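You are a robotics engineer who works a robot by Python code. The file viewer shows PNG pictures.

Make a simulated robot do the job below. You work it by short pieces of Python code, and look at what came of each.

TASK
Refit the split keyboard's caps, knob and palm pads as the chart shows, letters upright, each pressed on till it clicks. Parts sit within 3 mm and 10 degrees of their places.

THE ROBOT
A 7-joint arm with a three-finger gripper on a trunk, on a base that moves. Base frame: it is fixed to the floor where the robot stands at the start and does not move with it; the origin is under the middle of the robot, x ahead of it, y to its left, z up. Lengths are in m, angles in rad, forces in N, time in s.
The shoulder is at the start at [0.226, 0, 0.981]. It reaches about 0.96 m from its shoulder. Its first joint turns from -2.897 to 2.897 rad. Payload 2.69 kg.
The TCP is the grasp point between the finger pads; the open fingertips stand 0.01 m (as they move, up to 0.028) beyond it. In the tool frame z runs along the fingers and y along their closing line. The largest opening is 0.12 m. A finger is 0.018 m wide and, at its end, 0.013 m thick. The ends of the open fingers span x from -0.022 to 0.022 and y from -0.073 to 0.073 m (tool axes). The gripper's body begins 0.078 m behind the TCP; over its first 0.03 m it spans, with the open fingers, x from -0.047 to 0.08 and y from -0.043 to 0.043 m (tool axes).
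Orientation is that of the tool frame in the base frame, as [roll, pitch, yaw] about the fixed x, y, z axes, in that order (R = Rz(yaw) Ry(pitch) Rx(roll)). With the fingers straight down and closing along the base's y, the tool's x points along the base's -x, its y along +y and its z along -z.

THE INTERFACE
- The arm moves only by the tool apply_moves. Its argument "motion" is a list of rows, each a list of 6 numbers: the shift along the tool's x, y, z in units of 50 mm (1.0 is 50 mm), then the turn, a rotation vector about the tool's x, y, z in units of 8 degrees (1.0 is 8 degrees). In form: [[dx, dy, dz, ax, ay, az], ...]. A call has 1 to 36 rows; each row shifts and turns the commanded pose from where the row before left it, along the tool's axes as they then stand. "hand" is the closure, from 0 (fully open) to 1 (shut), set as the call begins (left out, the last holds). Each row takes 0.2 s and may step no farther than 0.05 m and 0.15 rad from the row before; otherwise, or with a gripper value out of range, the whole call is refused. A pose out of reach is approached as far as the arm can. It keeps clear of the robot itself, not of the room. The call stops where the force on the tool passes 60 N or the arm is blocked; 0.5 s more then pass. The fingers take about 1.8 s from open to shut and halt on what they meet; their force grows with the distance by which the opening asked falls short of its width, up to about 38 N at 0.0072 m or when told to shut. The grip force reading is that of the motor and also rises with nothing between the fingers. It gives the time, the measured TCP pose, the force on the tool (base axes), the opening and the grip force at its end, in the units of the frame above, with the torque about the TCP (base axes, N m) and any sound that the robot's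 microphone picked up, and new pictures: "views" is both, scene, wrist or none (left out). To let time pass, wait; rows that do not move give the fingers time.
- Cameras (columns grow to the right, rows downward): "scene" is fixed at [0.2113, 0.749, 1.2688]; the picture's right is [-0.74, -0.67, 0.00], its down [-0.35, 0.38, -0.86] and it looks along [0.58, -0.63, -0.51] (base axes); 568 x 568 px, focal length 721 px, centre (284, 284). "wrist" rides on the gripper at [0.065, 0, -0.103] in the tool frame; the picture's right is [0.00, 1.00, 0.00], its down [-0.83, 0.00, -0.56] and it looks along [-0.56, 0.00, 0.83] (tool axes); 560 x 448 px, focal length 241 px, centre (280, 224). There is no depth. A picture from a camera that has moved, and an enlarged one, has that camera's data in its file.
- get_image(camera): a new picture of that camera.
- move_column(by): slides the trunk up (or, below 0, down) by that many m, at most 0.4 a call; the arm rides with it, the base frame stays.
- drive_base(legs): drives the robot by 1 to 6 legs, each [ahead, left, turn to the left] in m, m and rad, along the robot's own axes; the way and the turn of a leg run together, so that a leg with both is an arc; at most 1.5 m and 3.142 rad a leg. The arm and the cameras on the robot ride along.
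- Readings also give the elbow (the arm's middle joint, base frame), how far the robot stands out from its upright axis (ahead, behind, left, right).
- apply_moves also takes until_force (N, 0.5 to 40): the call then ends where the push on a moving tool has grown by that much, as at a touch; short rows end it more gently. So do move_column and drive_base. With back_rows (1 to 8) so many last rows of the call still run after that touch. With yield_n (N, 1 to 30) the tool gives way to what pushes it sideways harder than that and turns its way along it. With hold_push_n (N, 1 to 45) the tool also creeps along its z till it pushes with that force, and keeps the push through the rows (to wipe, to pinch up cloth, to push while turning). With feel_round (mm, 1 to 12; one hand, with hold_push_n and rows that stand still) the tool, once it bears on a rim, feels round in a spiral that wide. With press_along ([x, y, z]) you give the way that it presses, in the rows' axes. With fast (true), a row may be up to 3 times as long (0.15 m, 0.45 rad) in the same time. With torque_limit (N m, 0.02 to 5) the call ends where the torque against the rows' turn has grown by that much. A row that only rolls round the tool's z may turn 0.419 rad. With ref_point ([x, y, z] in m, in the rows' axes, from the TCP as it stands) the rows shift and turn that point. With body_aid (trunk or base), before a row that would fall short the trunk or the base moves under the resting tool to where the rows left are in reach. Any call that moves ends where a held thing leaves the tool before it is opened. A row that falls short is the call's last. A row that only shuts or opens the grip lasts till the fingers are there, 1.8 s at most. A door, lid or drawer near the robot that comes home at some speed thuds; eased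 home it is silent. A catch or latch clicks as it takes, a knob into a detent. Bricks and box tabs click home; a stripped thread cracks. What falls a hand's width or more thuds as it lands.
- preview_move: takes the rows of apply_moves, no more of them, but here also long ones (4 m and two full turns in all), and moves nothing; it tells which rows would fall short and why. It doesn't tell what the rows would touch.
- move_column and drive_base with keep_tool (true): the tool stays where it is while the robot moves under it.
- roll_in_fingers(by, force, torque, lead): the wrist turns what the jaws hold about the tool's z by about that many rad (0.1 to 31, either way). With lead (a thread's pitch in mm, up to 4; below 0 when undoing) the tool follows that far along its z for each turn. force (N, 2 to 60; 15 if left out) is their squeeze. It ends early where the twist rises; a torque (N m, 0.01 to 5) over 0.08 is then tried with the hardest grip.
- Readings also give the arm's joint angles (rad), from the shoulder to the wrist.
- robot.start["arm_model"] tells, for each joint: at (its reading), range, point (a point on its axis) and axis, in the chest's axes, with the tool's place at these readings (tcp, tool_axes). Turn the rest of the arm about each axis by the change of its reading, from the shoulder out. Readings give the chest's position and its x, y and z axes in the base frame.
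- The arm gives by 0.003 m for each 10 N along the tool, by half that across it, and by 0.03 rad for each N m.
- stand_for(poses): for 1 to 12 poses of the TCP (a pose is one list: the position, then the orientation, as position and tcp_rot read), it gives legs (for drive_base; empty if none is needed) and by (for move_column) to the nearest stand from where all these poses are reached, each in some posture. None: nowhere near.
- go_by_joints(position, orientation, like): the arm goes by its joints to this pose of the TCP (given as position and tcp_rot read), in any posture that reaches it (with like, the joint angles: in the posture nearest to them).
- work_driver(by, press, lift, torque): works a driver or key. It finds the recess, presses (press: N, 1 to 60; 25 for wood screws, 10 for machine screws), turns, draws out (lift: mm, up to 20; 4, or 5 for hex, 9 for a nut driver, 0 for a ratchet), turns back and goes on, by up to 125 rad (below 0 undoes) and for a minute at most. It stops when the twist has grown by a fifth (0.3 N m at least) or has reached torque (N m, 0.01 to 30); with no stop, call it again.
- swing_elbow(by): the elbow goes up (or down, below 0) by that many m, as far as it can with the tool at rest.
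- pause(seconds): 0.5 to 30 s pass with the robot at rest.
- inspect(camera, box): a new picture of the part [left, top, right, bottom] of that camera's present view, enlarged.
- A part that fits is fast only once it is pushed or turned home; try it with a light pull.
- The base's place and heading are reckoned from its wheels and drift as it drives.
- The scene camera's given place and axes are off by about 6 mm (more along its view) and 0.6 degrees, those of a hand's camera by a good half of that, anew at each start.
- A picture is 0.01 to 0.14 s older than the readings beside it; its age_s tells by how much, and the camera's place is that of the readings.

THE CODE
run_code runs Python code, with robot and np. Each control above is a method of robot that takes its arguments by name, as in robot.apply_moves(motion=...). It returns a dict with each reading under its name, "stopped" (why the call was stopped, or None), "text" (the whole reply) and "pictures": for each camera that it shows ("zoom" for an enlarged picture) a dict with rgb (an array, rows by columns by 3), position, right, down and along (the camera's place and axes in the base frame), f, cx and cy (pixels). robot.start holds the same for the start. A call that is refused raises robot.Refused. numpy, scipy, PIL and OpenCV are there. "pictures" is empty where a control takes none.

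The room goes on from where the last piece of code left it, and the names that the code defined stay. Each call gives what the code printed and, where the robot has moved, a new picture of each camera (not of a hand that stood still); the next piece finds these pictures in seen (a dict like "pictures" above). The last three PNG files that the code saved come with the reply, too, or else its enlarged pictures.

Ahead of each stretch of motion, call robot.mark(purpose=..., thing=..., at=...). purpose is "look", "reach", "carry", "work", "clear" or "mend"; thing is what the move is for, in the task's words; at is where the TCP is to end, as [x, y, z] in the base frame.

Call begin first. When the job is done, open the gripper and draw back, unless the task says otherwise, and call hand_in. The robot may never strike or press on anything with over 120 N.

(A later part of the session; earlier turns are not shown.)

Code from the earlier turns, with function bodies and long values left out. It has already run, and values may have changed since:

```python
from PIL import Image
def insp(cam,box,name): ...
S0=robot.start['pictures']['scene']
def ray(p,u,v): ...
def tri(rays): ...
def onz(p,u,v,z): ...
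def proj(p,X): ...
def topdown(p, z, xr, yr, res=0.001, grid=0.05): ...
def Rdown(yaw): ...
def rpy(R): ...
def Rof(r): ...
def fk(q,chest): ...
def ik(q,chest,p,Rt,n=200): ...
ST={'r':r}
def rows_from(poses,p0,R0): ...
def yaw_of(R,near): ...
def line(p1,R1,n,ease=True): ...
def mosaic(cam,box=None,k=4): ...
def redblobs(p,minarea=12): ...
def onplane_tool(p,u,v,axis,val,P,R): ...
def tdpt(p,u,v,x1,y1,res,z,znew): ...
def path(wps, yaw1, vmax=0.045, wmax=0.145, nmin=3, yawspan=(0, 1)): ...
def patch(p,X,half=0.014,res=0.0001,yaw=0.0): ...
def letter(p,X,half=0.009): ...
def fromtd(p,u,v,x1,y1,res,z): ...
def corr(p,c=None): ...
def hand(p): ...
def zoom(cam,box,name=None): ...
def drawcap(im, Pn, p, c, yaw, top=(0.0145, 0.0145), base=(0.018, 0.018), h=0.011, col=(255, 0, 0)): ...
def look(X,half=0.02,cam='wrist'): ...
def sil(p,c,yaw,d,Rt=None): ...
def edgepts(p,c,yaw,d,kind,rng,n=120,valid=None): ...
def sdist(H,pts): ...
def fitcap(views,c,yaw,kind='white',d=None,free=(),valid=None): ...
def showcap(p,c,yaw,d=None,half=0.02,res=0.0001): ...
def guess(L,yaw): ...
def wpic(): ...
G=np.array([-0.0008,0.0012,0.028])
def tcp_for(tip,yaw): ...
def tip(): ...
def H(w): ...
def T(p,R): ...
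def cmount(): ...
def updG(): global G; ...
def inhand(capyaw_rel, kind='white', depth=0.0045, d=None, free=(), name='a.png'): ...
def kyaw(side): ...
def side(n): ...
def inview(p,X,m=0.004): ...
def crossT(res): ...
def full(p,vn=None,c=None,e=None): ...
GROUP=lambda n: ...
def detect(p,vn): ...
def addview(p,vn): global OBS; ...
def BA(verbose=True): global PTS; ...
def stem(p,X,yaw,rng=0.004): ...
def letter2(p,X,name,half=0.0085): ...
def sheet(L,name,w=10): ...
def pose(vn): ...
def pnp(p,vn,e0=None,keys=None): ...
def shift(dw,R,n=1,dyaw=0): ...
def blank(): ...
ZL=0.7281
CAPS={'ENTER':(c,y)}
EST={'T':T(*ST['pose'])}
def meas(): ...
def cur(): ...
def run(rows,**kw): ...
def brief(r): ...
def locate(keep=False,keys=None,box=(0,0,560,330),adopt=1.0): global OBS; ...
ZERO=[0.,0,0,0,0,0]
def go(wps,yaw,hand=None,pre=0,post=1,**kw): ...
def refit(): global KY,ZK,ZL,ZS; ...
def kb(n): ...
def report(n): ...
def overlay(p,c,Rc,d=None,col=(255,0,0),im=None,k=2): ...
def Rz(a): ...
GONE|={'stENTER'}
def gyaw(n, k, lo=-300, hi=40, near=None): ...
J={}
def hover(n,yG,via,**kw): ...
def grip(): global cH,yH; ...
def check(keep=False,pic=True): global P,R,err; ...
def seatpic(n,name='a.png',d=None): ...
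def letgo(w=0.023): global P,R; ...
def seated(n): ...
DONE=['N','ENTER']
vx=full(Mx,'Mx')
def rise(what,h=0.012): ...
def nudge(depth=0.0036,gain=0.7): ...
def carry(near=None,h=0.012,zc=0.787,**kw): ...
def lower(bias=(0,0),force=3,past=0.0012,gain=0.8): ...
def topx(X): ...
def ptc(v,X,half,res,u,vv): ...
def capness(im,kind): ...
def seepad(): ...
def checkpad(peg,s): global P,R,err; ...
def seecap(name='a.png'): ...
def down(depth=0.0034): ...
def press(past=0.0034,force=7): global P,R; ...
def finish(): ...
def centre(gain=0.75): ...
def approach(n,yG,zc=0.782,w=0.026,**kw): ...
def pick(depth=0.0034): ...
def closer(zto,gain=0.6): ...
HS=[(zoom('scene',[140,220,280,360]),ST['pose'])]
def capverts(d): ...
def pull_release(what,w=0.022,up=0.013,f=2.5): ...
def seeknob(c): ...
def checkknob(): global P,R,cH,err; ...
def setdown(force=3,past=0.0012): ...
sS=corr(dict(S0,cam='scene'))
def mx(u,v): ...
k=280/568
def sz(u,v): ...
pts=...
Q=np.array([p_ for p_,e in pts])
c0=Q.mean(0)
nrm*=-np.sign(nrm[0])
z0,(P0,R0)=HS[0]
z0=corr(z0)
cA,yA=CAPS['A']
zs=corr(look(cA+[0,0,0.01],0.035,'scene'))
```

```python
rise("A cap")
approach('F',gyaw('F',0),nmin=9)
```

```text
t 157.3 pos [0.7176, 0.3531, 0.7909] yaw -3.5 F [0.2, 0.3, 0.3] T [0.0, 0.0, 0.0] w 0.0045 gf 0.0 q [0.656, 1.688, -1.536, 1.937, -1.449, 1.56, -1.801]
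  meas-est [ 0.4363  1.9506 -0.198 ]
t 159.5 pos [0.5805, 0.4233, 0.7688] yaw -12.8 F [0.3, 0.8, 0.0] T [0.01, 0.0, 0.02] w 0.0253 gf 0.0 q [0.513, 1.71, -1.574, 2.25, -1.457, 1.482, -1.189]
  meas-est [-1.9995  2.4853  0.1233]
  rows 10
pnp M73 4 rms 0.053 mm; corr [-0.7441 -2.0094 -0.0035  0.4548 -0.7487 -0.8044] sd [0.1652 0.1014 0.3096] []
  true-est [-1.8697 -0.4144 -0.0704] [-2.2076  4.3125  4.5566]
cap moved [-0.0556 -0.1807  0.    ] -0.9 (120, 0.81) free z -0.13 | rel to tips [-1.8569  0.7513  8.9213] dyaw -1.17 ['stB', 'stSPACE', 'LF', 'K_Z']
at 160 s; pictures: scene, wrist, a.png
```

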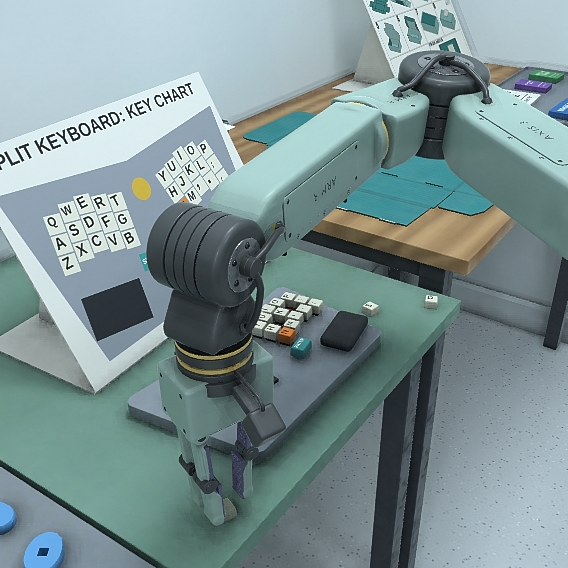

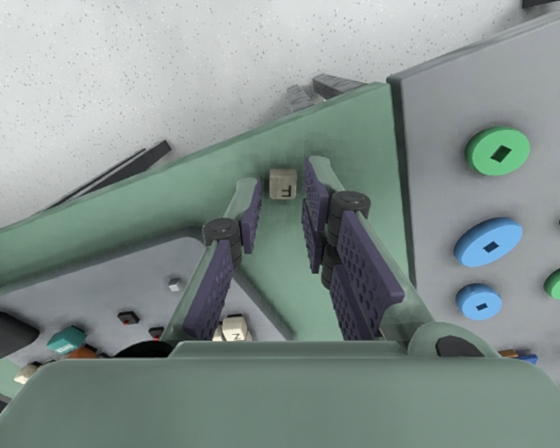

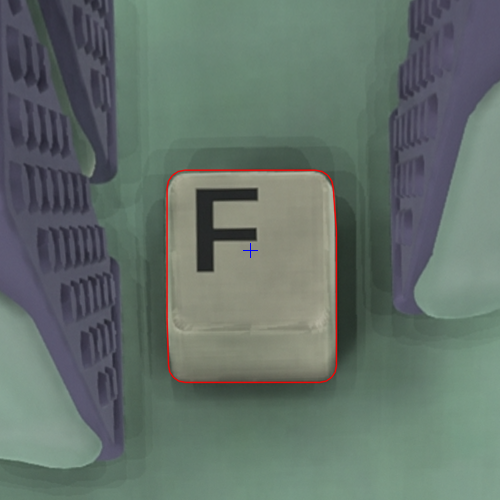

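```python
J['dyaw']*=0.5
if pick():
    carry(near=0,nmin=12)
    if setdown():print(finish())
```

```text
t 160.3 pos [0.5814, 0.4227, 0.756] yaw -12.9 F [-0.2, -0.4, 0.5] T [0.02, 0.03, 0.0] w 0.0253 gf 0.1 q [0.51, 1.696, -1.607, 2.25, -1.489, 1.466, -1.187]
  meas-est [-1.8863  2.1512 -0.2708]
pnp M74 2 rms 0.015 mm; corr [ 0.3884 -1.3675 -0.2762  0.0192  0.1041  0.6927] sd [0.2077 0.1076 0.3705] []
  true-est [-1.3561  0.0361 -0.7322] [0.9291 0.3824 0.606 ]
cap moved [-0.0842 -0.1945  0.    ] -0.7 (120, 0.57) free z -0.29 | rel to tips [-1.3171  0.2242 -4.1381] dyaw -0.95 ['stSPACE', 'LF']
t 160.9 pos [0.5833, 0.4244, 0.7551] yaw -12.8 F [-0.3, 1.0, 0.2] T [0.0, 0.01, 0.0] w 0.0253 gf 0.0 q [0.51, 1.696, -1.607, 2.244, -1.489, 1.466, -1.192]
  meas-est [ 0.0918  3.9263 -1.1219]
pnp M75 2 rms 0.011 mm; corr [ 0.2052 -2.9522  0.2807 -0.0882 -0.0081 -0.2818] sd [0.2012 0.1069 0.3685] []
  true-est [ 0.6056  0.1194 -0.6827] [0.0896 1.637  0.0651]
cap moved [-0.0875 -0.207   0.    ] -0.6 (120, 0.66) free z 0.2 | rel to tips [ 0.6625 -0.1402 -3.7827] dyaw -0.91 ['stSPACE', 'LF']
t 161.9 pos [0.5833, 0.4244, 0.7552] yaw -12.8 F [0.5, 0.4, 0.5] T [0.03, 0.0, -0.01] w 0.0177 gf 32.3 q [0.51, 1.696, -1.607, 2.244, -1.489, 1.466, -1.192]
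  >> mean force: [0.23, -0.32, 0.27]
  meas-est [-0.2812  3.8004 -0.6175]
in hand [ 0.6838  0.0615 -3.7827] yaw -0.97 (120, 0.79)
in hand [ 0.8013  0.0583 -4.01  ] yaw -1.04 (120, 0.83)
t 164.7 pos [0.7238, 0.2943, 0.7971] yaw -1.7 F [0.4, 0.2, 0.1] T [-0.01, 0.01, -0.04] w 0.0177 gf 32.7 q [0.803, 1.681, -1.515, 1.972, -1.45, 1.576, -1.941]
  meas-est [0.2844 0.6102 2.9632]
  rows 13
pnp M76 24 rms 0.116 mm; corr [ 0.5303  0.0503 -1.7435 -0.7805 -0.3378 -0.3927] sd [0.0644 0.0472 0.0724] [('LR', np.float64(0.4))]
  true-est [ 0.8107 -0.8728  1.7779] [ 3.0861 -5.2786 -4.1722]
bottom-stem mm [ 1.0059 -0.7559 13.7743] above home 17.40 tilt [0.0053 0.0031] yaw err -0.24
t 167.1 pos [0.7221, 0.2948, 0.7835] yaw -1.7 F [0.3, 1.0, 0.5] T [-0.03, -0.01, -0.03] w 0.0177 gf 32.4 q [0.799, 1.665, -1.541, 1.979, -1.475, 1.557, -1.934]
  >> stopped in row 9: the force on the tool changed by as much as was asked; the commanded pose now lies on the row's line, as far along as the tool got
  meas-est [0. 0. 0.]
pnp M77 20 rms 0.092 mm; corr [-0.007  -1.2409 -1.1758  1.3978 -0.4765 -1.2177] sd [0.0569 0.0481 0.0688] []
  true-est [ 0.6049 -1.7777 -1.0068] [ 0.7368 -0.4409 -0.19  ]
bottom-stem mm [ 0.0167  0.4733 -0.0366] above home 3.59 tilt [0.0057 0.0038] yaw err -0.25
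t 168.1 pos [0.7222, 0.2957, 0.7862] yaw -1.7 F [-0.6, 1.0, 0.4] T [-0.02, -0.02, 0.01] w 0.0219 gf 0.1 q [0.801, 1.672, -1.532, 1.979, -1.466, 1.562, -1.934]
  meas-est [-0.2669  2.2019 -0.3114]
pnp M78 20 rms 0.096 mm; corr [-0.8799 -1.1114 -0.586   1.1749  0.1241 -0.9643] sd [0.0617 0.0515 0.0714] []
  true-est [-0.2968  0.0779 -0.0546] [ 0.3444 -0.1415  0.1   ]
tips over seated tops mm 4.44552138603671
letter off its place (if 1 mm proud) mm [-0.1914  0.0055  0.    ]
t 169.8 pos [0.7229, 0.2959, 0.7821] yaw -1.8 F [0.6, -0.3, 3.3] T [-0.01, 0.0, -0.01] w 0.004 gf 0.0 q [0.799, 1.663, -1.543, 1.981, -1.478, 1.555, -1.932]
  >> heard: snap
  meas-est [0.3331 2.7537 2.3309]
pnp M79 22 rms 0.262 mm; corr [-0.3616 -1.2973 -0.1569  0.7114  0.4316  0.2863] sd [0.0546 0.046  0.0685] [('K_V', np.float64(1.15))]
  true-est [0.2085 0.6045 1.859 ] [-0.2571  0.5423 -0.2756]
tips vs seated tops mm -1.5409834375342824
True
at 170 s; pictures: scene, wrist, b.png, a.png
```

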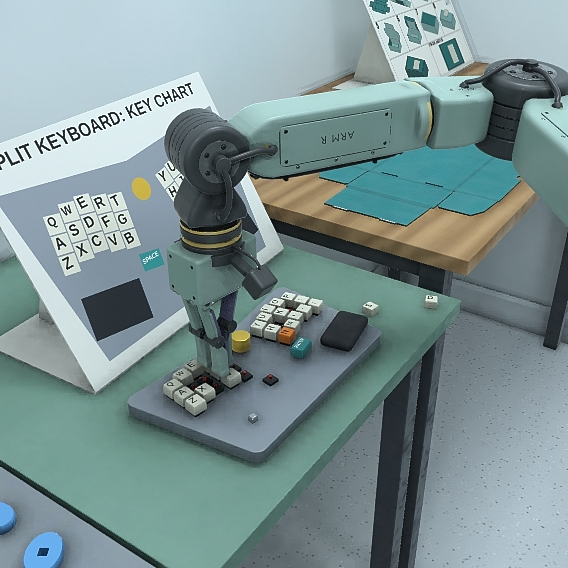

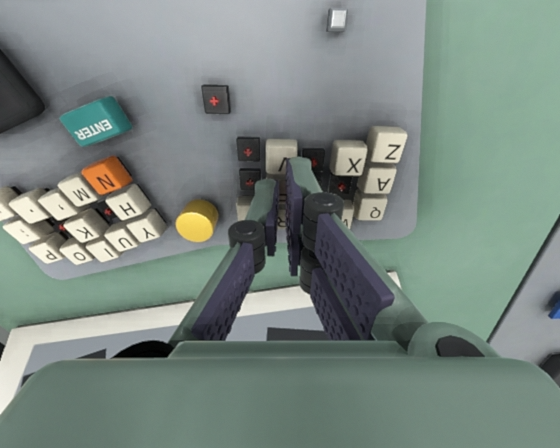

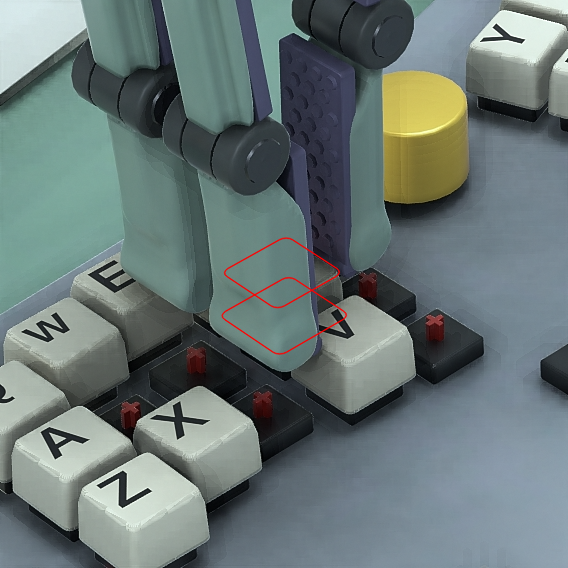

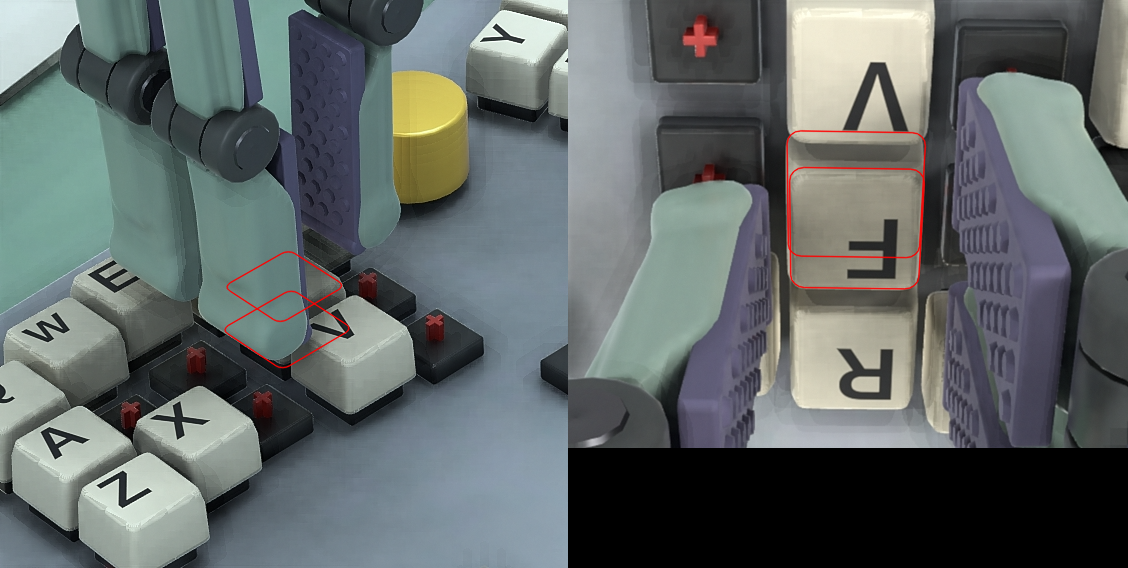

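```python
rise("F cap")
approach('S',gyaw('S',0),nmin=11)
```

```text
t 170.4 pos [0.7215, 0.2969, 0.7923] yaw -1.8 F [-0.9, 0.4, 0.0] T [-0.02, 0.01, 0.03] w 0.004 gf 0.0 q [0.801, 1.677, -1.524, 1.977, -1.457, 1.567, -1.934]
  meas-est [-0.4226  3.1446  0.0639]
t 172.9 pos [0.69, 0.0422, 0.7694] yaw -0.3 F [0.2, 0.6, -0.3] T [0.01, -0.04, 0.02] w 0.0252 gf 0.0 q [1.386, 1.618, -1.541, 2.009, -1.52, 1.58, -2.517]
  meas-est [-0.4867  2.1848  1.396 ]
  rows 12
pnp M80 14 rms 0.062 mm; corr [ 0.3785 -1.4711 -0.622  -0.5216  0.831  -0.2408] sd [0.0632 0.0637 0.0783] []
  true-est [ 0.5438 -0.136   1.2565] [-3.3004 -0.1599  3.6411]
cap moved [-0.2338 -0.1245  0.    ] -0.5 (120, 0.55) free z 0.2 | rel to tips [ 0.7843  0.1375 10.2556] dyaw -0.73 ['LO', 'LS', 'LU', 'LY', 'stJ', 'stL', 'K_,', 'K_.', 'K_/', 'K_I', 'LD', 'K_H', 'K_M', 'K_K']
at 173 s; pictures: scene, wrist, a.png
```

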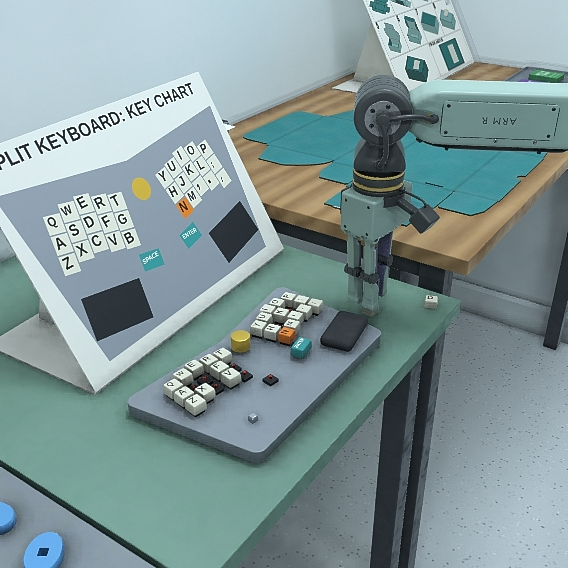

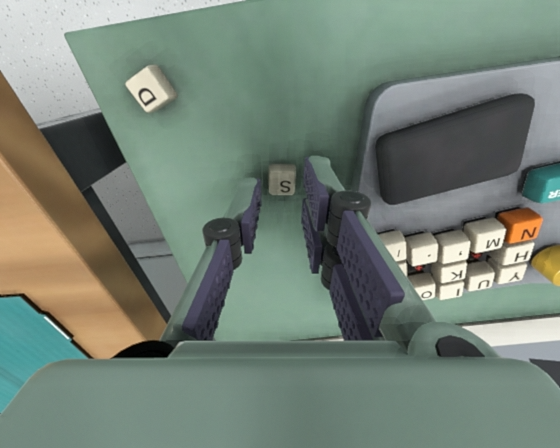

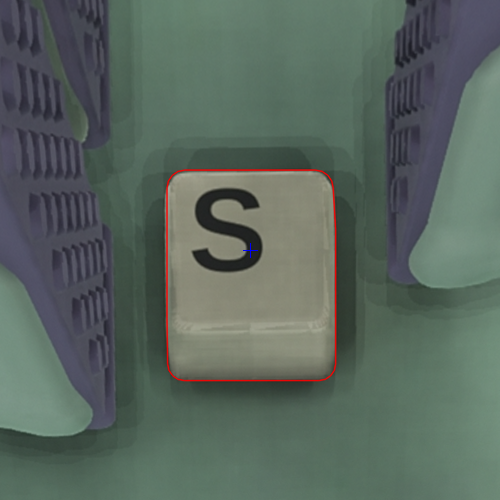

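```python
if pick():
    carry(near=0,nmin=14)
    if setdown():print(finish())
```

```text
t 173.7 pos [0.691, 0.0419, 0.7562] yaw -0.2 F [0.1, -0.2, -0.9] T [0.05, 0.01, 0.02] w 0.0252 gf 0.0 q [1.382, 1.604, -1.567, 2.007, -1.545, 1.562, -2.515]
  meas-est [1.4971 1.8531 1.1248]
pnp M81 13 rms 0.064 mm; corr [-0.9723 -0.3988 -1.622  -1.7413  1.5547 -1.2891] sd [0.0535 0.0574 0.0712] []
  true-est [1.9232 0.5333 0.5143] [-0.6294 -0.1734  0.4398]
cap moved [-0.2321  0.0908  0.    ] 0.5 (120, 0.52) free z -0.31 | rel to tips [ 1.9247 -0.3088 -2.8852] dyaw 0.27 ['LS', 'LU', 'LY', 'stJ', 'stL', 'K_,', 'K_.', 'K_/', 'K_I', 'LD', 'K_H', 'K_M', 'K_K']
t 174.2 pos [0.6886, 0.0421, 0.7562] yaw -0.3 F [0.2, 0.1, -0.5] T [-0.01, 0.02, 0.0] w 0.0252 gf 0.0 q [1.388, 1.604, -1.567, 2.014, -1.545, 1.562, -2.512]
  meas-est [-0.9416  1.6687  0.0968]
pnp M82 13 rms 0.064 mm; corr [ 0.0553 -0.5355  0.0033  0.1179  0.8033 -0.0873] sd [0.0539 0.0578 0.0717] []
  true-est [0.2801 0.1541 0.3918] [-0.1382 -0.1325 -0.4974]
cap moved [-0.2329  0.0196  0.    ] -0.2 (120, 0.62) free z 0.32 | rel to tips [ 0.0924 -0.3144 -2.699 ] dyaw -0.38 ['LS', 'LU', 'LY', 'stJ', 'stL', 'K_,', 'K_.', 'K_/', 'K_I', 'LD', 'K_H', 'K_M', 'K_K']
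t 175.0 pos [0.6887, 0.0423, 0.7591] yaw -0.4 F [-0.8, 0.4, 3.7] T [0.0, 0.03, -0.01] w 0.0082 gf 0.1 q [1.388, 1.606, -1.566, 2.014, -1.543, 1.566, -2.512]
  >> mean force: [-0.68, -0.16, 1.99]
  meas-est [-1.6712  1.4371  2.1049]
in hand [ 0.7341  2.0207 -2.699 ] yaw 3.21 (50, 1.71)
in hand [-0.5303  1.1683 -0.4385] yaw 0.96 (45, 0.23)
at 175 s; pictures: scene, wrist, a.png
```

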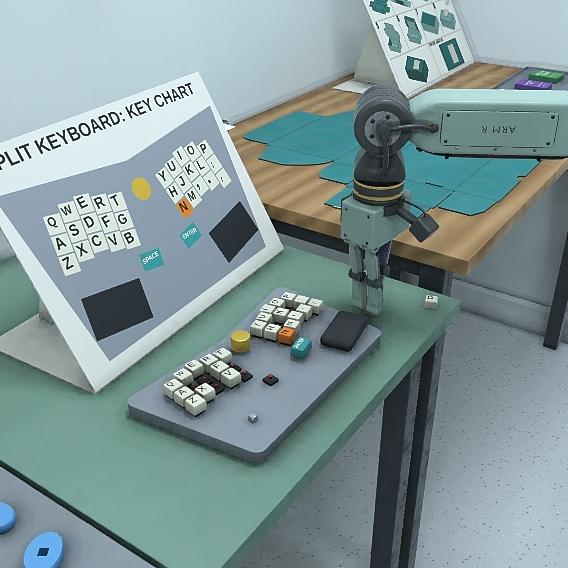

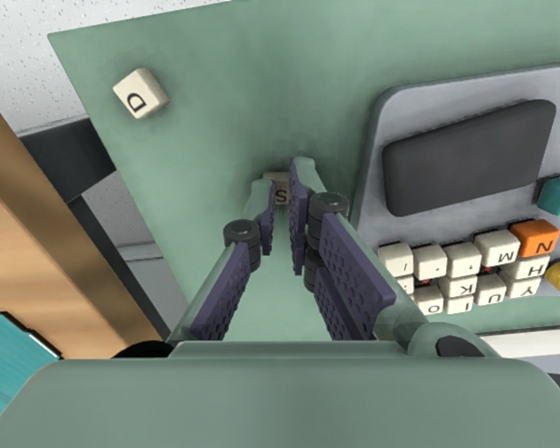

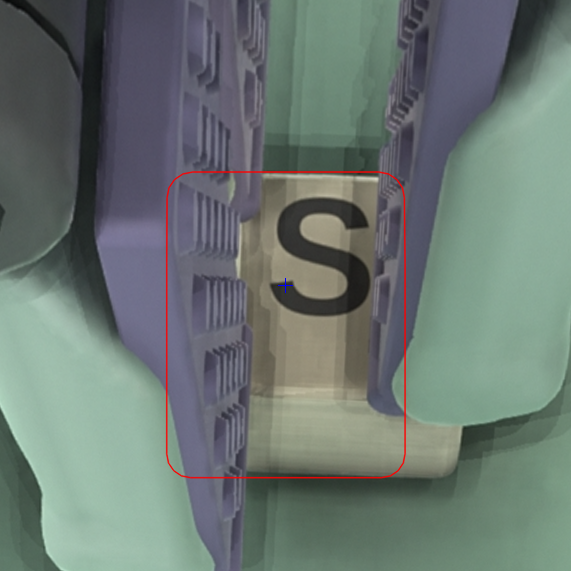

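```python
GONE.discard('LS')
robot.mark(purpose="mend",thing="S cap",at=list(cur()[0]+[0,0,0.007]))
run(shift([0,0,0.007],cur()[1],1))
run([ZERO],hand=H(0.026))
seecap()
```

```text
t 175.6 pos [0.6891, 0.0427, 0.7639] yaw -0.2 F [0.6, 1.0, -0.2] T [-0.03, -0.02, 0.0] w 0.0085 gf 0.2 q [1.388, 1.613, -1.555, 2.014, -1.532, 1.571, -2.513]
  meas-est [-1.7682  2.073   0.3379]
t 176.3 pos [0.689, 0.0426, 0.7638] yaw -0.2 F [0.0, -0.1, 0.1] T [-0.02, 0.02, 0.01] w 0.0257 gf 0.1 q [1.389, 1.613, -1.555, 2.016, -1.532, 1.571, -2.513]
  >> mean force: [0.06, -0.1, 0.04]
  meas-est [-1.8224  1.9766  0.2852]
pnp M83 13 rms 0.655 mm; corr [ 1.2876 -0.7934 -0.5662  0.0709  1.6186 -1.3017] sd [0.0629 0.0743 0.0814] [('LS', np.float64(2.34))]
  true-est [-0.4813  0.1046 -0.1659] [-0.4698  0.0964 -0.5297]
cap moved [-0.3475 -2.4454  0.    ] 1.7 (120, 0.55) free z 0.56 | rel to tips [-0.4005 -2.7772  3.99  ] dyaw 1.51 ['LS', 'LU', 'LY', 'stJ', 'stL', 'K_,', 'K_.', 'K_/', 'K_I', 'LD', 'K_H', 'K_M', 'K_K']
at 176 s; pictures: scene, wrist, a.png
```

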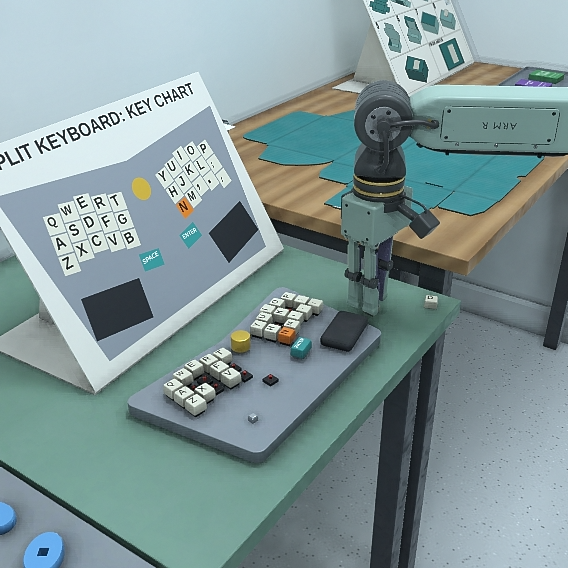

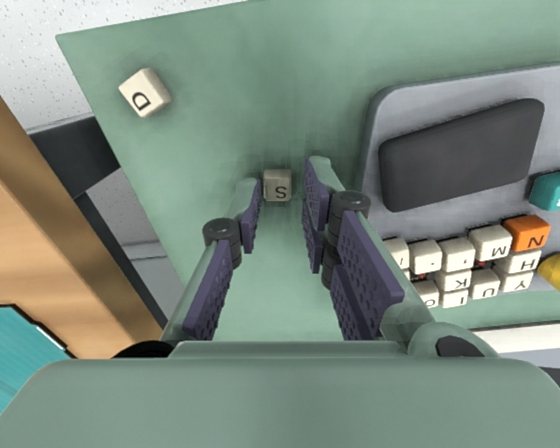

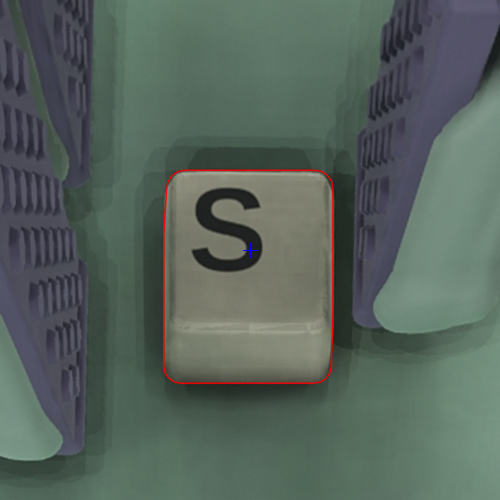

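```python
GONE.add('LS');CAPS['S']=(J['c'].copy(),CAPS['S'][1]+np.radians(1.2));J['moved']=False;J['dyaw']=np.radians(1.1)
def good():
    o=J['off'];return (not J['moved']) and abs(o[0])<0.0016 and abs(o[1])<0.003 and 0.00315<-o[2]<0.0044
def pick(depth=0.0038):
    if J['moved']:print('cap not where expected');return False
    down(depth)
    if not good() and not J['moved']:nudge(depth)
    return good() and grip()
if pick():
    carry(near=0,nmin=14)
    if setdown():print(finish())
```

```text
t 177.1 pos [0.6881, 0.0396, 0.7539] yaw 0.7 F [0.3, -0.6, -0.3] T [0.0, -0.02, 0.04] w 0.0257 gf 0.1 q [1.393, 1.602, -1.571, 2.012, -1.548, 1.56, -2.538]
  meas-est [-1.7147  1.358  -1.2184]
pnp M84 12 rms 0.067 mm; corr [-0.0672 -0.327   0.2182  0.8136  0.3287  0.0776] sd [0.0574 0.0661 0.0778] []
  true-est [-0.8036 -0.3755 -0.4316] [ 0.659   0.0564 -1.5687]
cap moved [-0.0551  0.1351  0.    ] 0.3 (120, 0.54) free z 0.13 | rel to tips [-0.7482  0.4874 -4.2333] dyaw 0.36 ['LU', 'LY', 'stJ', 'stL', 'K_,', 'K_.', 'K_/', 'K_I', 'LD', 'K_H', 'K_M', 'K_K']
t 178.1 pos [0.6881, 0.0396, 0.7539] yaw 0.7 F [-0.2, -0.1, 0.2] T [0.01, -0.01, 0.02] w 0.0177 gf 30.4 q [1.393, 1.602, -1.571, 2.012, -1.548, 1.56, -2.538]
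  >> mean force: [0.1, -0.14, 0.01]
  meas-est [-1.1768  1.5834 -0.9558]
in hand [-0.7073  0.2584 -4.2333] yaw 0.34 (118, 0.69)
in hand [-0.8037 -0.0378 -4.0471] yaw 0.04 (119, 0.6)
t 181.4 pos [0.7257, 0.3327, 0.7935] yaw -2.8 F [0.2, -0.2, -0.1] T [-0.01, 0.0, 0.0] w 0.0177 gf 30.1 q [0.698, 1.7, -1.543, 1.93, -1.44, 1.552, -1.862]
  meas-est [ 2.4764  1.0472 -0.3912]
  rows 15
pnp M85 22 rms 0.108 mm; corr [-0.5792 -0.4785 -0.9799  1.6312 -1.8468 -0.2588] sd [0.0808 0.0396 0.1257] [('K_Z', np.float64(0.25))]
  true-est [ 2.4447 -0.1902 -1.0178] [ 2.5206 -0.4388 -0.3704]
bottom-stem mm [ 2.4608 -0.0989 10.9834] above home 14.61 tilt [0.0004 0.0025] yaw err -0.02
t 182.1 pos [0.7225, 0.3341, 0.7924] yaw -2.9 F [0.2, 0.2, 0.8] T [0.03, 0.02, 0.02] w 0.0177 gf 30.1 q [0.702, 1.698, -1.543, 1.941, -1.442, 1.55, -1.855]
  meas-est [-2.2675  2.1501  0.7561]
pnp M86 21 rms 0.115 mm; corr [ 0.6318 -0.8325 -0.5371  1.1233 -1.5364  0.9875] sd [0.082  0.0409 0.1264] [('K_Z', np.float64(0.31))]
  true-est [-1.6639  0.1306  0.3183] [ 0.6029 -1.1571  0.1547]
bottom-stem mm [-0.6377  0.113   9.8191] above home 13.44 tilt [0.0016 0.0031] yaw err -0.01
t 184.3 pos [0.7214, 0.3335, 0.7825] yaw -2.9 F [0.3, 0.0, 0.7] T [0.0, 0.01, 0.02] w 0.0177 gf 29.8 q [0.703, 1.688, -1.56, 1.948, -1.457, 1.538, -1.852]
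  >> stopped in row 8: the force on the tool changed by as much as was asked; the commanded pose now lies on the row's line, as far along as the tool got
  meas-est [0. 0. 0.]
pnp M87 17 rms 0.091 mm; corr [-0.5286 -0.4728 -0.4857 -0.0481 -1.1478  0.4712] sd [0.0833 0.0441 0.1423] []
  true-est [ 0.1194 -1.7328 -0.2021] [-0.5843  0.8465 -0.6201]
bottom-stem mm [-1.576  -0.2949  0.3386] above home 3.96 tilt [0.0008 0.0025] yaw err -0.05
t 184.9 pos [0.7225, 0.3338, 0.7828] yaw -2.9 F [1.0, 0.0, -0.9] T [0.02, 0.0, -0.01] w 0.0177 gf 30.0 q [0.7, 1.688, -1.56, 1.941, -1.457, 1.538, -1.857]
  meas-est [-0.2498  2.0098  0.1498]
pnp M88 17 rms 0.116 mm; corr [-0.2667 -1.4135  0.07    0.559  -2.5995  0.6465] sd [0.0831 0.0434 0.1323] []
  true-est [ 0.3982 -0.4065  0.1512] [0.2243 0.1806 1.0046]
bottom-stem mm [ 0.3124 -0.4127  0.4898] above home 4.11 tilt [0.0006 0.0028] yaw err 0.01
t 186.0 pos [0.7233, 0.3324, 0.7872] yaw -2.7 F [0.2, 0.4, 0.2] T [-0.01, 0.02, -0.04] w 0.0219 gf 0.1 q [0.702, 1.693, -1.553, 1.939, -1.45, 1.543, -1.857]
  meas-est [ 0.2434  1.803  -0.1357]
pnp M89 19 rms 0.133 mm; corr [-1.2217 -1.5493 -0.1138  0.3915 -0.4898 -1.3562] sd [0.0767 0.0406 0.1256] [('K_Z', np.float64(0.43))]
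  true-est [ 0.0279  0.0376 -0.2316] [ 0.1597 -0.5781  0.1523]
tips over seated tops mm 4.268299271958376
letter off its place (if 1 mm proud) mm [0.0065 0.0867 0.    ]
t 187.6 pos [0.7226, 0.3342, 0.7804] yaw -2.8 F [0.0, -1.3, 6.0] T [-0.02, 0.02, -0.01] w 0.0041 gf 0.1 q [0.702, 1.686, -1.564, 1.941, -1.461, 1.534, -1.855]
  >> heard: snap
  meas-est [-0.9376  2.5064  1.4572]
pnp M90 16 rms 0.105 mm; corr [-0.2367 -2.1514 -0.1057  0.7118 -0.7755 -0.2432] sd [0.0827 0.0453 0.1427] []
  true-est [-0.4011 -0.5515  1.8625] [ 0.4543 -1.6174 -0.3475]
tips vs seated tops mm -1.537750523587289
True
at 188 s; pictures: scene, wrist, b.png, a.png
```

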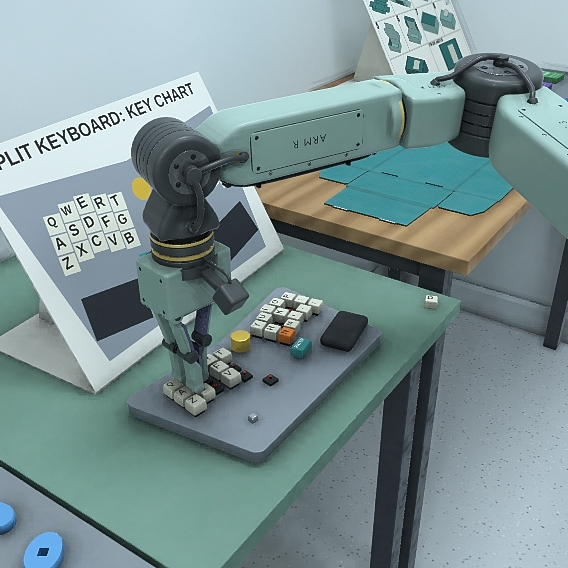

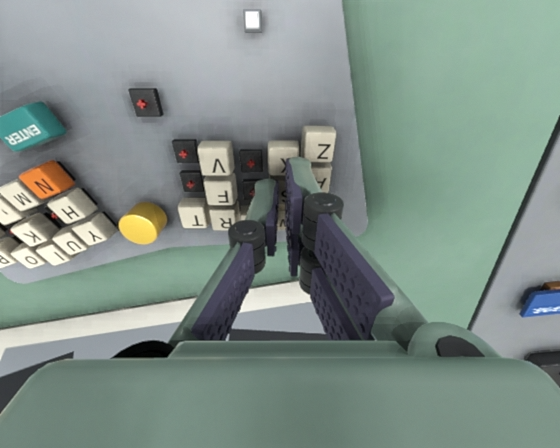

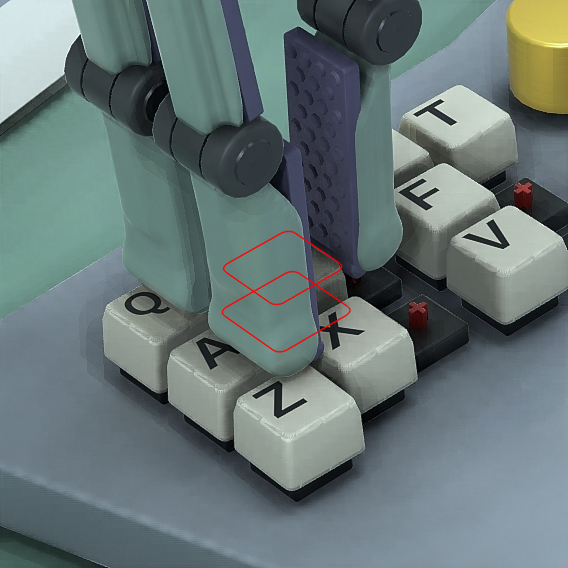

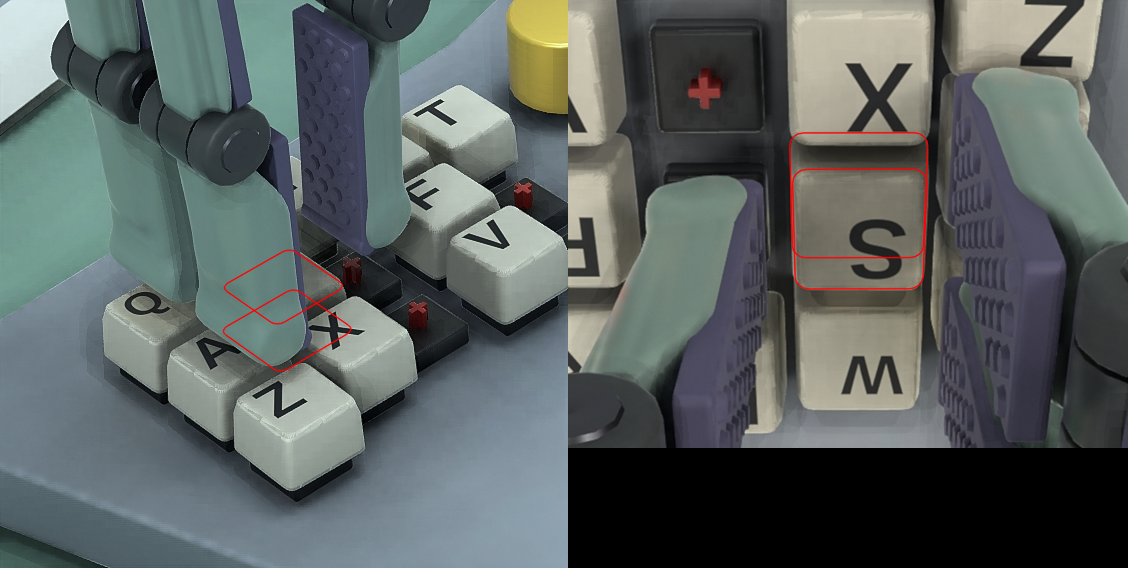

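```python
rise("S cap")
approach('D',gyaw('D',0),nmin=13)
def fusez():
    c,y=CAPS[J['n']];vs=[corr(look(c)) for _ in range(3)];P_,R_=meas();zs=[]
    for v in vs:
        c2,y2,_,q=fitcap([v],c,y);c3,_,_,_=fitcap([v],c2,y2,free=('z',));zs.append((R_.T@(c3-P_)-G)[2])
    a=np.mean(zs);b=P_[2]-0.00045-G[2]-ZL;d=ST['r']['position'][2]-0.0001-G[2]-ZL
    print('tip over cap top: size',np.array(zs)*1000,'camera',b*1000,'tcp',d*1000,'pnp',J['off'][2]*1000,list(ST['det']))
    return (a/0.35**2+b/0.65**2+d/0.55**2)/(1/0.35**2+1/0.65**2+1/0.55**2)
print(fusez()*1000)
```

```text
t 188.3 pos [0.7241, 0.3333, 0.7896] yaw -2.8 F [1.1, 0.4, -0.5] T [0.0, 0.01, 0.02] w 0.0045 gf 0.0 q [0.702, 1.696, -1.548, 1.939, -1.445, 1.546, -1.859]
  meas-est [ 0.0519  1.7718 -2.2011]
t 191.8 pos [0.636, -0.029, 0.769] yaw -62.0 F [0.4, -0.2, 0.0] T [-0.01, 0.0, -0.01] w 0.0255 gf 0.1 q [1.607, 1.676, -1.58, 2.054, -1.482, 1.52, -1.618]
  meas-est [-1.7537  2.0048  0.0193]
  rows 16
pnp M91 1 rms 0.009 mm; corr [ 0.914   0.3874  0.0456  0.0567 -0.1249  0.0087] sd [0.2541 0.3949 0.9109] []
  true-est [-0.1737  1.0499 -0.4294] [-2.2041  3.7528  4.0592]
cap moved [-0.2418  0.2451  0.    ] -0.6 (120, 0.61) free z -0.03 | rel to tips [-0.6722 -0.2737  8.5716] dyaw -0.81 ['LD']
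tip over cap top: size [8.6055 8.5848 8.5689] camera 8.075032844662932 tcp 9.813618949683356 pnp 8.571611677327715 ['LD']
8.792147791648743
at 192 s; pictures: scene, wrist, a.png
```

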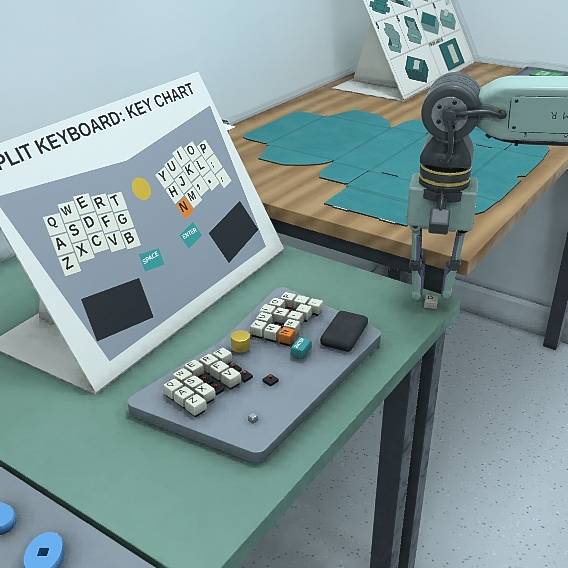

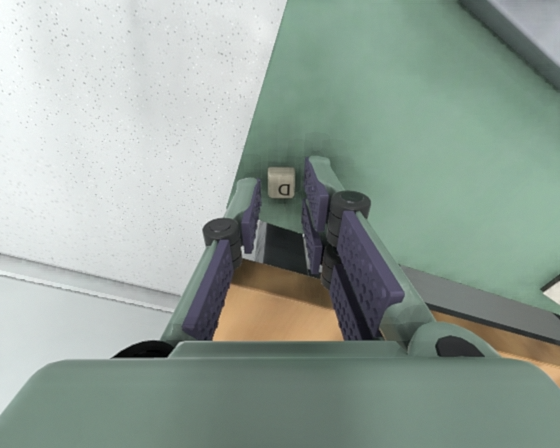

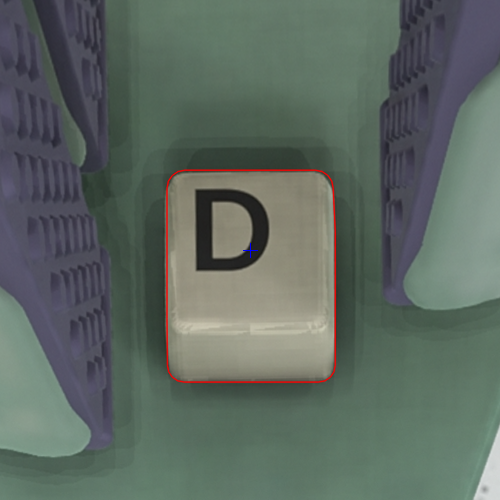

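```python
P,R=ST['pose'];EST['T'][:3,3]+=0.5*(P-EST['T'][:3,3])
down(0.0038);zf=fusez();print(zf*1000)
```

```text
t 192.6 pos [0.6364, -0.0278, 0.7555] yaw -62.0 F [0.1, 0.6, -0.1] T [-0.01, 0.01, 0.0] w 0.0255 gf 0.0 q [1.606, 1.662, -1.607, 2.056, -1.508, 1.503, -1.616]
  meas-est [-1.0144  2.8914 -0.5565]
pnp M92 1 rms 0.01 mm; corr [ 0.4674 -0.7988  0.4747 -0.0752 -0.0496 -0.0057] sd [0.2725 0.4374 0.9314] []
  true-est [ 0.2165  0.6819 -0.452 ] [-2.9973  3.4808  5.0736]
cap moved [-0.0918  0.3893  0.    ] 0.2 (120, 0.78) free z 0.41 | rel to tips [-0.4191 -0.1998 -4.2513] dyaw -0.1 ['LD']
tip over cap top: size [-4.6625 -4.6228 -4.6607] camera -5.176646669966645 tcp -3.6863810503167116 pnp -4.251322506009955 ['LD']
-4.509057630295692
at 193 s; pictures: scene, wrist, a.png
```

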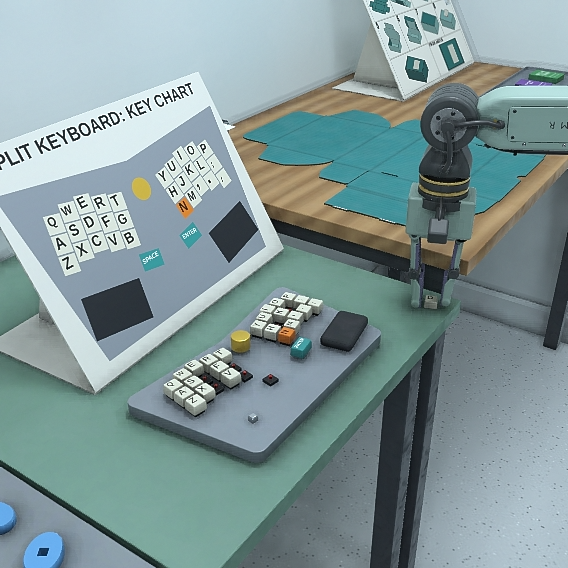

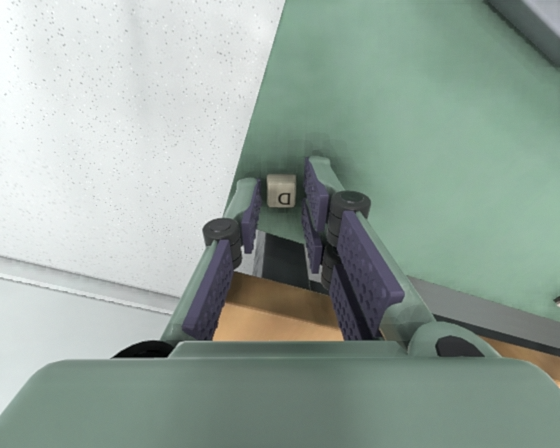

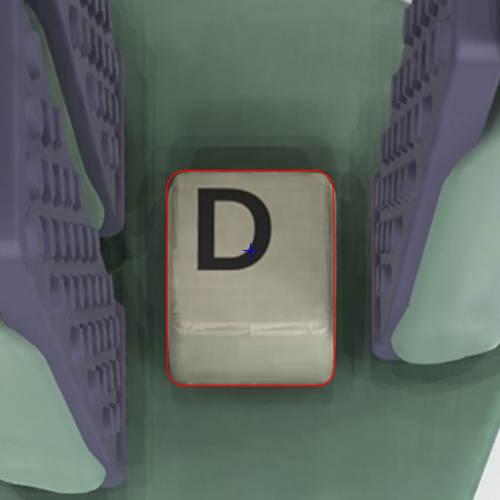

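```python
J['off'][2]=-0.0044
if grip():
    carry(near=0,nmin=17)
    setdown()
```

```text
t 193.6 pos [0.6364, -0.0278, 0.7556] yaw -62.5 F [0.0, -0.1, -0.1] T [-0.02, -0.03, 0.03] w 0.0176 gf 32.4 q [1.606, 1.662, -1.607, 2.056, -1.508, 1.503, -1.607]
  >> mean force: [0.04, -0.15, 0.06]
  meas-est [-0.7066  2.9454  0.1337]
in hand [-0.3737  0.3321 -4.4   ] yaw 0.82 (120, 0.79)
in hand [-0.7025  0.4069 -3.7291] yaw 1.0 (120, 0.97)
t 197.4 pos [0.7271, 0.3149, 0.7933] yaw -3.3 F [0.1, 0.1, -0.4] T [-0.01, -0.04, -0.02] w 0.0176 gf 32.1 q [0.742, 1.714, -1.548, 1.941, -1.426, 1.546, -1.888]
  meas-est [-0.6656  2.482  -0.7243]
  rows 18
pnp M93 21 rms 0.151 mm; corr [ 0.4837 -0.7808 -0.0986  1.3901 -0.8156 -1.3761] sd [0.077  0.0452 0.1066] [('K_X', np.float64(0.5)), ('K_Z', np.float64(0.27))]
  true-est [-0.6705  0.4763 -0.7694] [-2.8778  3.9682 -0.7175]
bottom-stem mm [-0.8136  0.3723 11.2292] above home 14.85 tilt [-0.004  -0.0029] yaw err -0.04
t 199.5 pos [0.726, 0.3148, 0.7822] yaw -3.4 F [-0.2, -0.6, 0.3] T [-0.05, 0.03, -0.01] w 0.0176 gf 31.9 q [0.74, 1.702, -1.567, 1.941, -1.445, 1.532, -1.887]
  >> stopped in row 8: the force on the tool changed by as much as was asked; the commanded pose now lies on the row's line, as far along as the tool got
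  meas-est [0. 0. 0.]
pnp M94 18 rms 0.102 mm; corr [-0.2546 -1.1548 -0.0323  1.2185 -2.0161  0.0172] sd [0.0706 0.0454 0.1045] []
  true-est [ 0.5796 -2.1791  0.3061] [-0.1843 -0.7299 -0.1247]
bottom-stem mm [0.0202 0.2928 0.7653] above home 4.39 tilt [-0.0032 -0.0031] yaw err -0.05
at 199 s; pictures: scene, wrist, a.png, b.png
```

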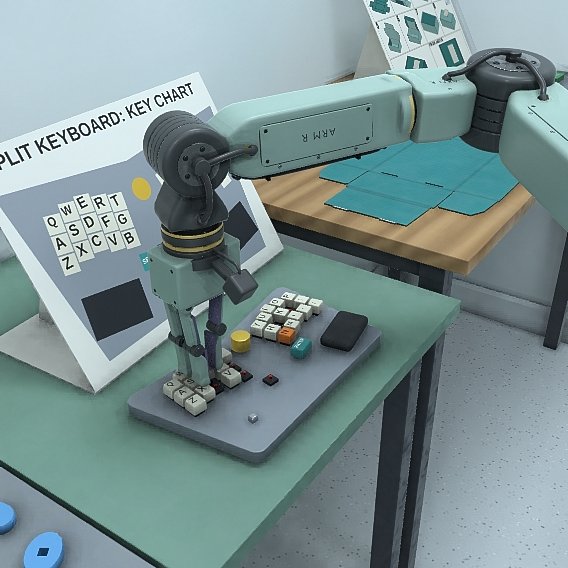

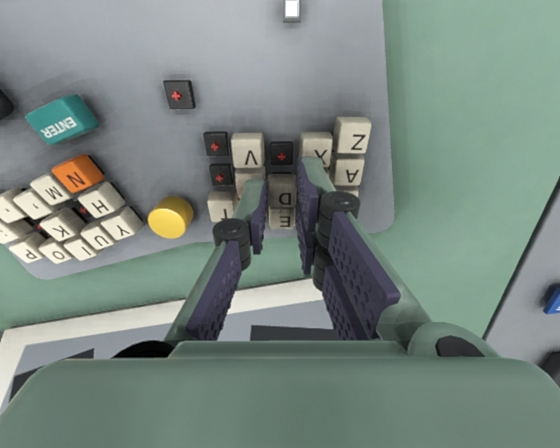

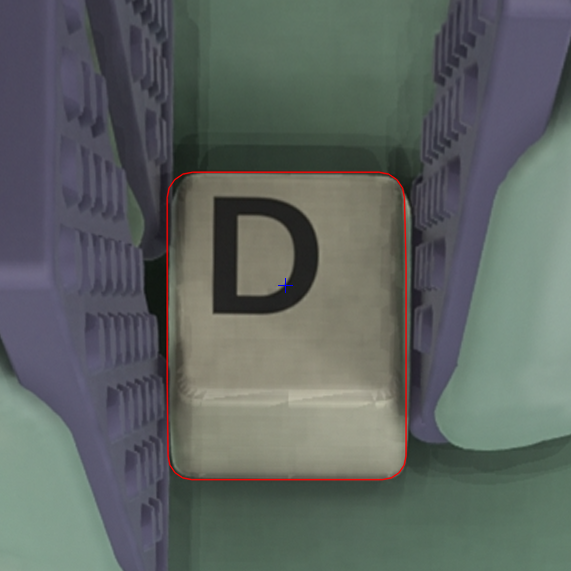

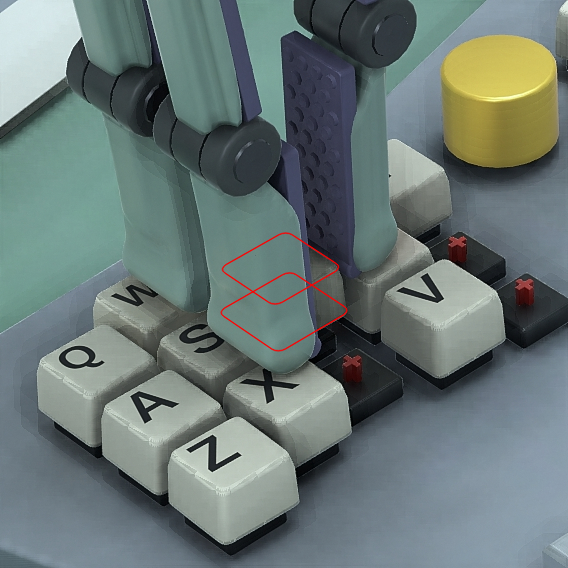

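```python
e=letgo()
if e is not None and e<0.001:print(press())
print(DONE)
```

```text
t 200.5 pos [0.7262, 0.3162, 0.7879] yaw -3.3 F [0.1, -0.2, -0.5] T [0.01, 0.0, 0.0] w 0.022 gf 0.1 q [0.738, 1.707, -1.56, 1.937, -1.438, 1.538, -1.888]
  meas-est [0.2242 3.4127 0.4691]
pnp M95 19 rms 0.171 mm; corr [-1.1874 -1.4468 -0.9425  1.708  -0.3841 -0.2626] sd [0.0725 0.0461 0.1053] [('LT', np.float64(0.63))]
  true-est [ 0.4747  0.7751 -0.551 ] [-0.028   0.6041  0.0397]
tips over seated tops mm 3.949241127293668
letter off its place (if 1 mm proud) mm [ 0.1239 -0.0072  0.    ]
t 202.2 pos [0.7282, 0.3134, 0.782] yaw -3.3 F [1.6, 1.0, 5.8] T [0.07, -0.09, -0.02] w 0.0041 gf 0.0 q [0.742, 1.7, -1.571, 1.941, -1.45, 1.529, -1.89]
  >> heard: snap
  meas-est [0.9149 1.5367 2.5413]
pnp M96 19 rms 0.09 mm; corr [-0.6559 -2.3012 -0.6036  1.8315 -0.562  -0.3065] sd [0.0636 0.0417 0.1018] []
  true-est [ 0.7972 -0.7239  1.9321] [ 1.527  -4.0452  0.2209]
tips vs seated tops mm -1.4690152453740168
True
['N', 'ENTER', 'H', 'M', 'padR', 'K', 'X', 'V', 'knob', 'Z', 'A', 'F', 'S', 'D']
at 202 s; pictures: scene, wrist, a.png
```

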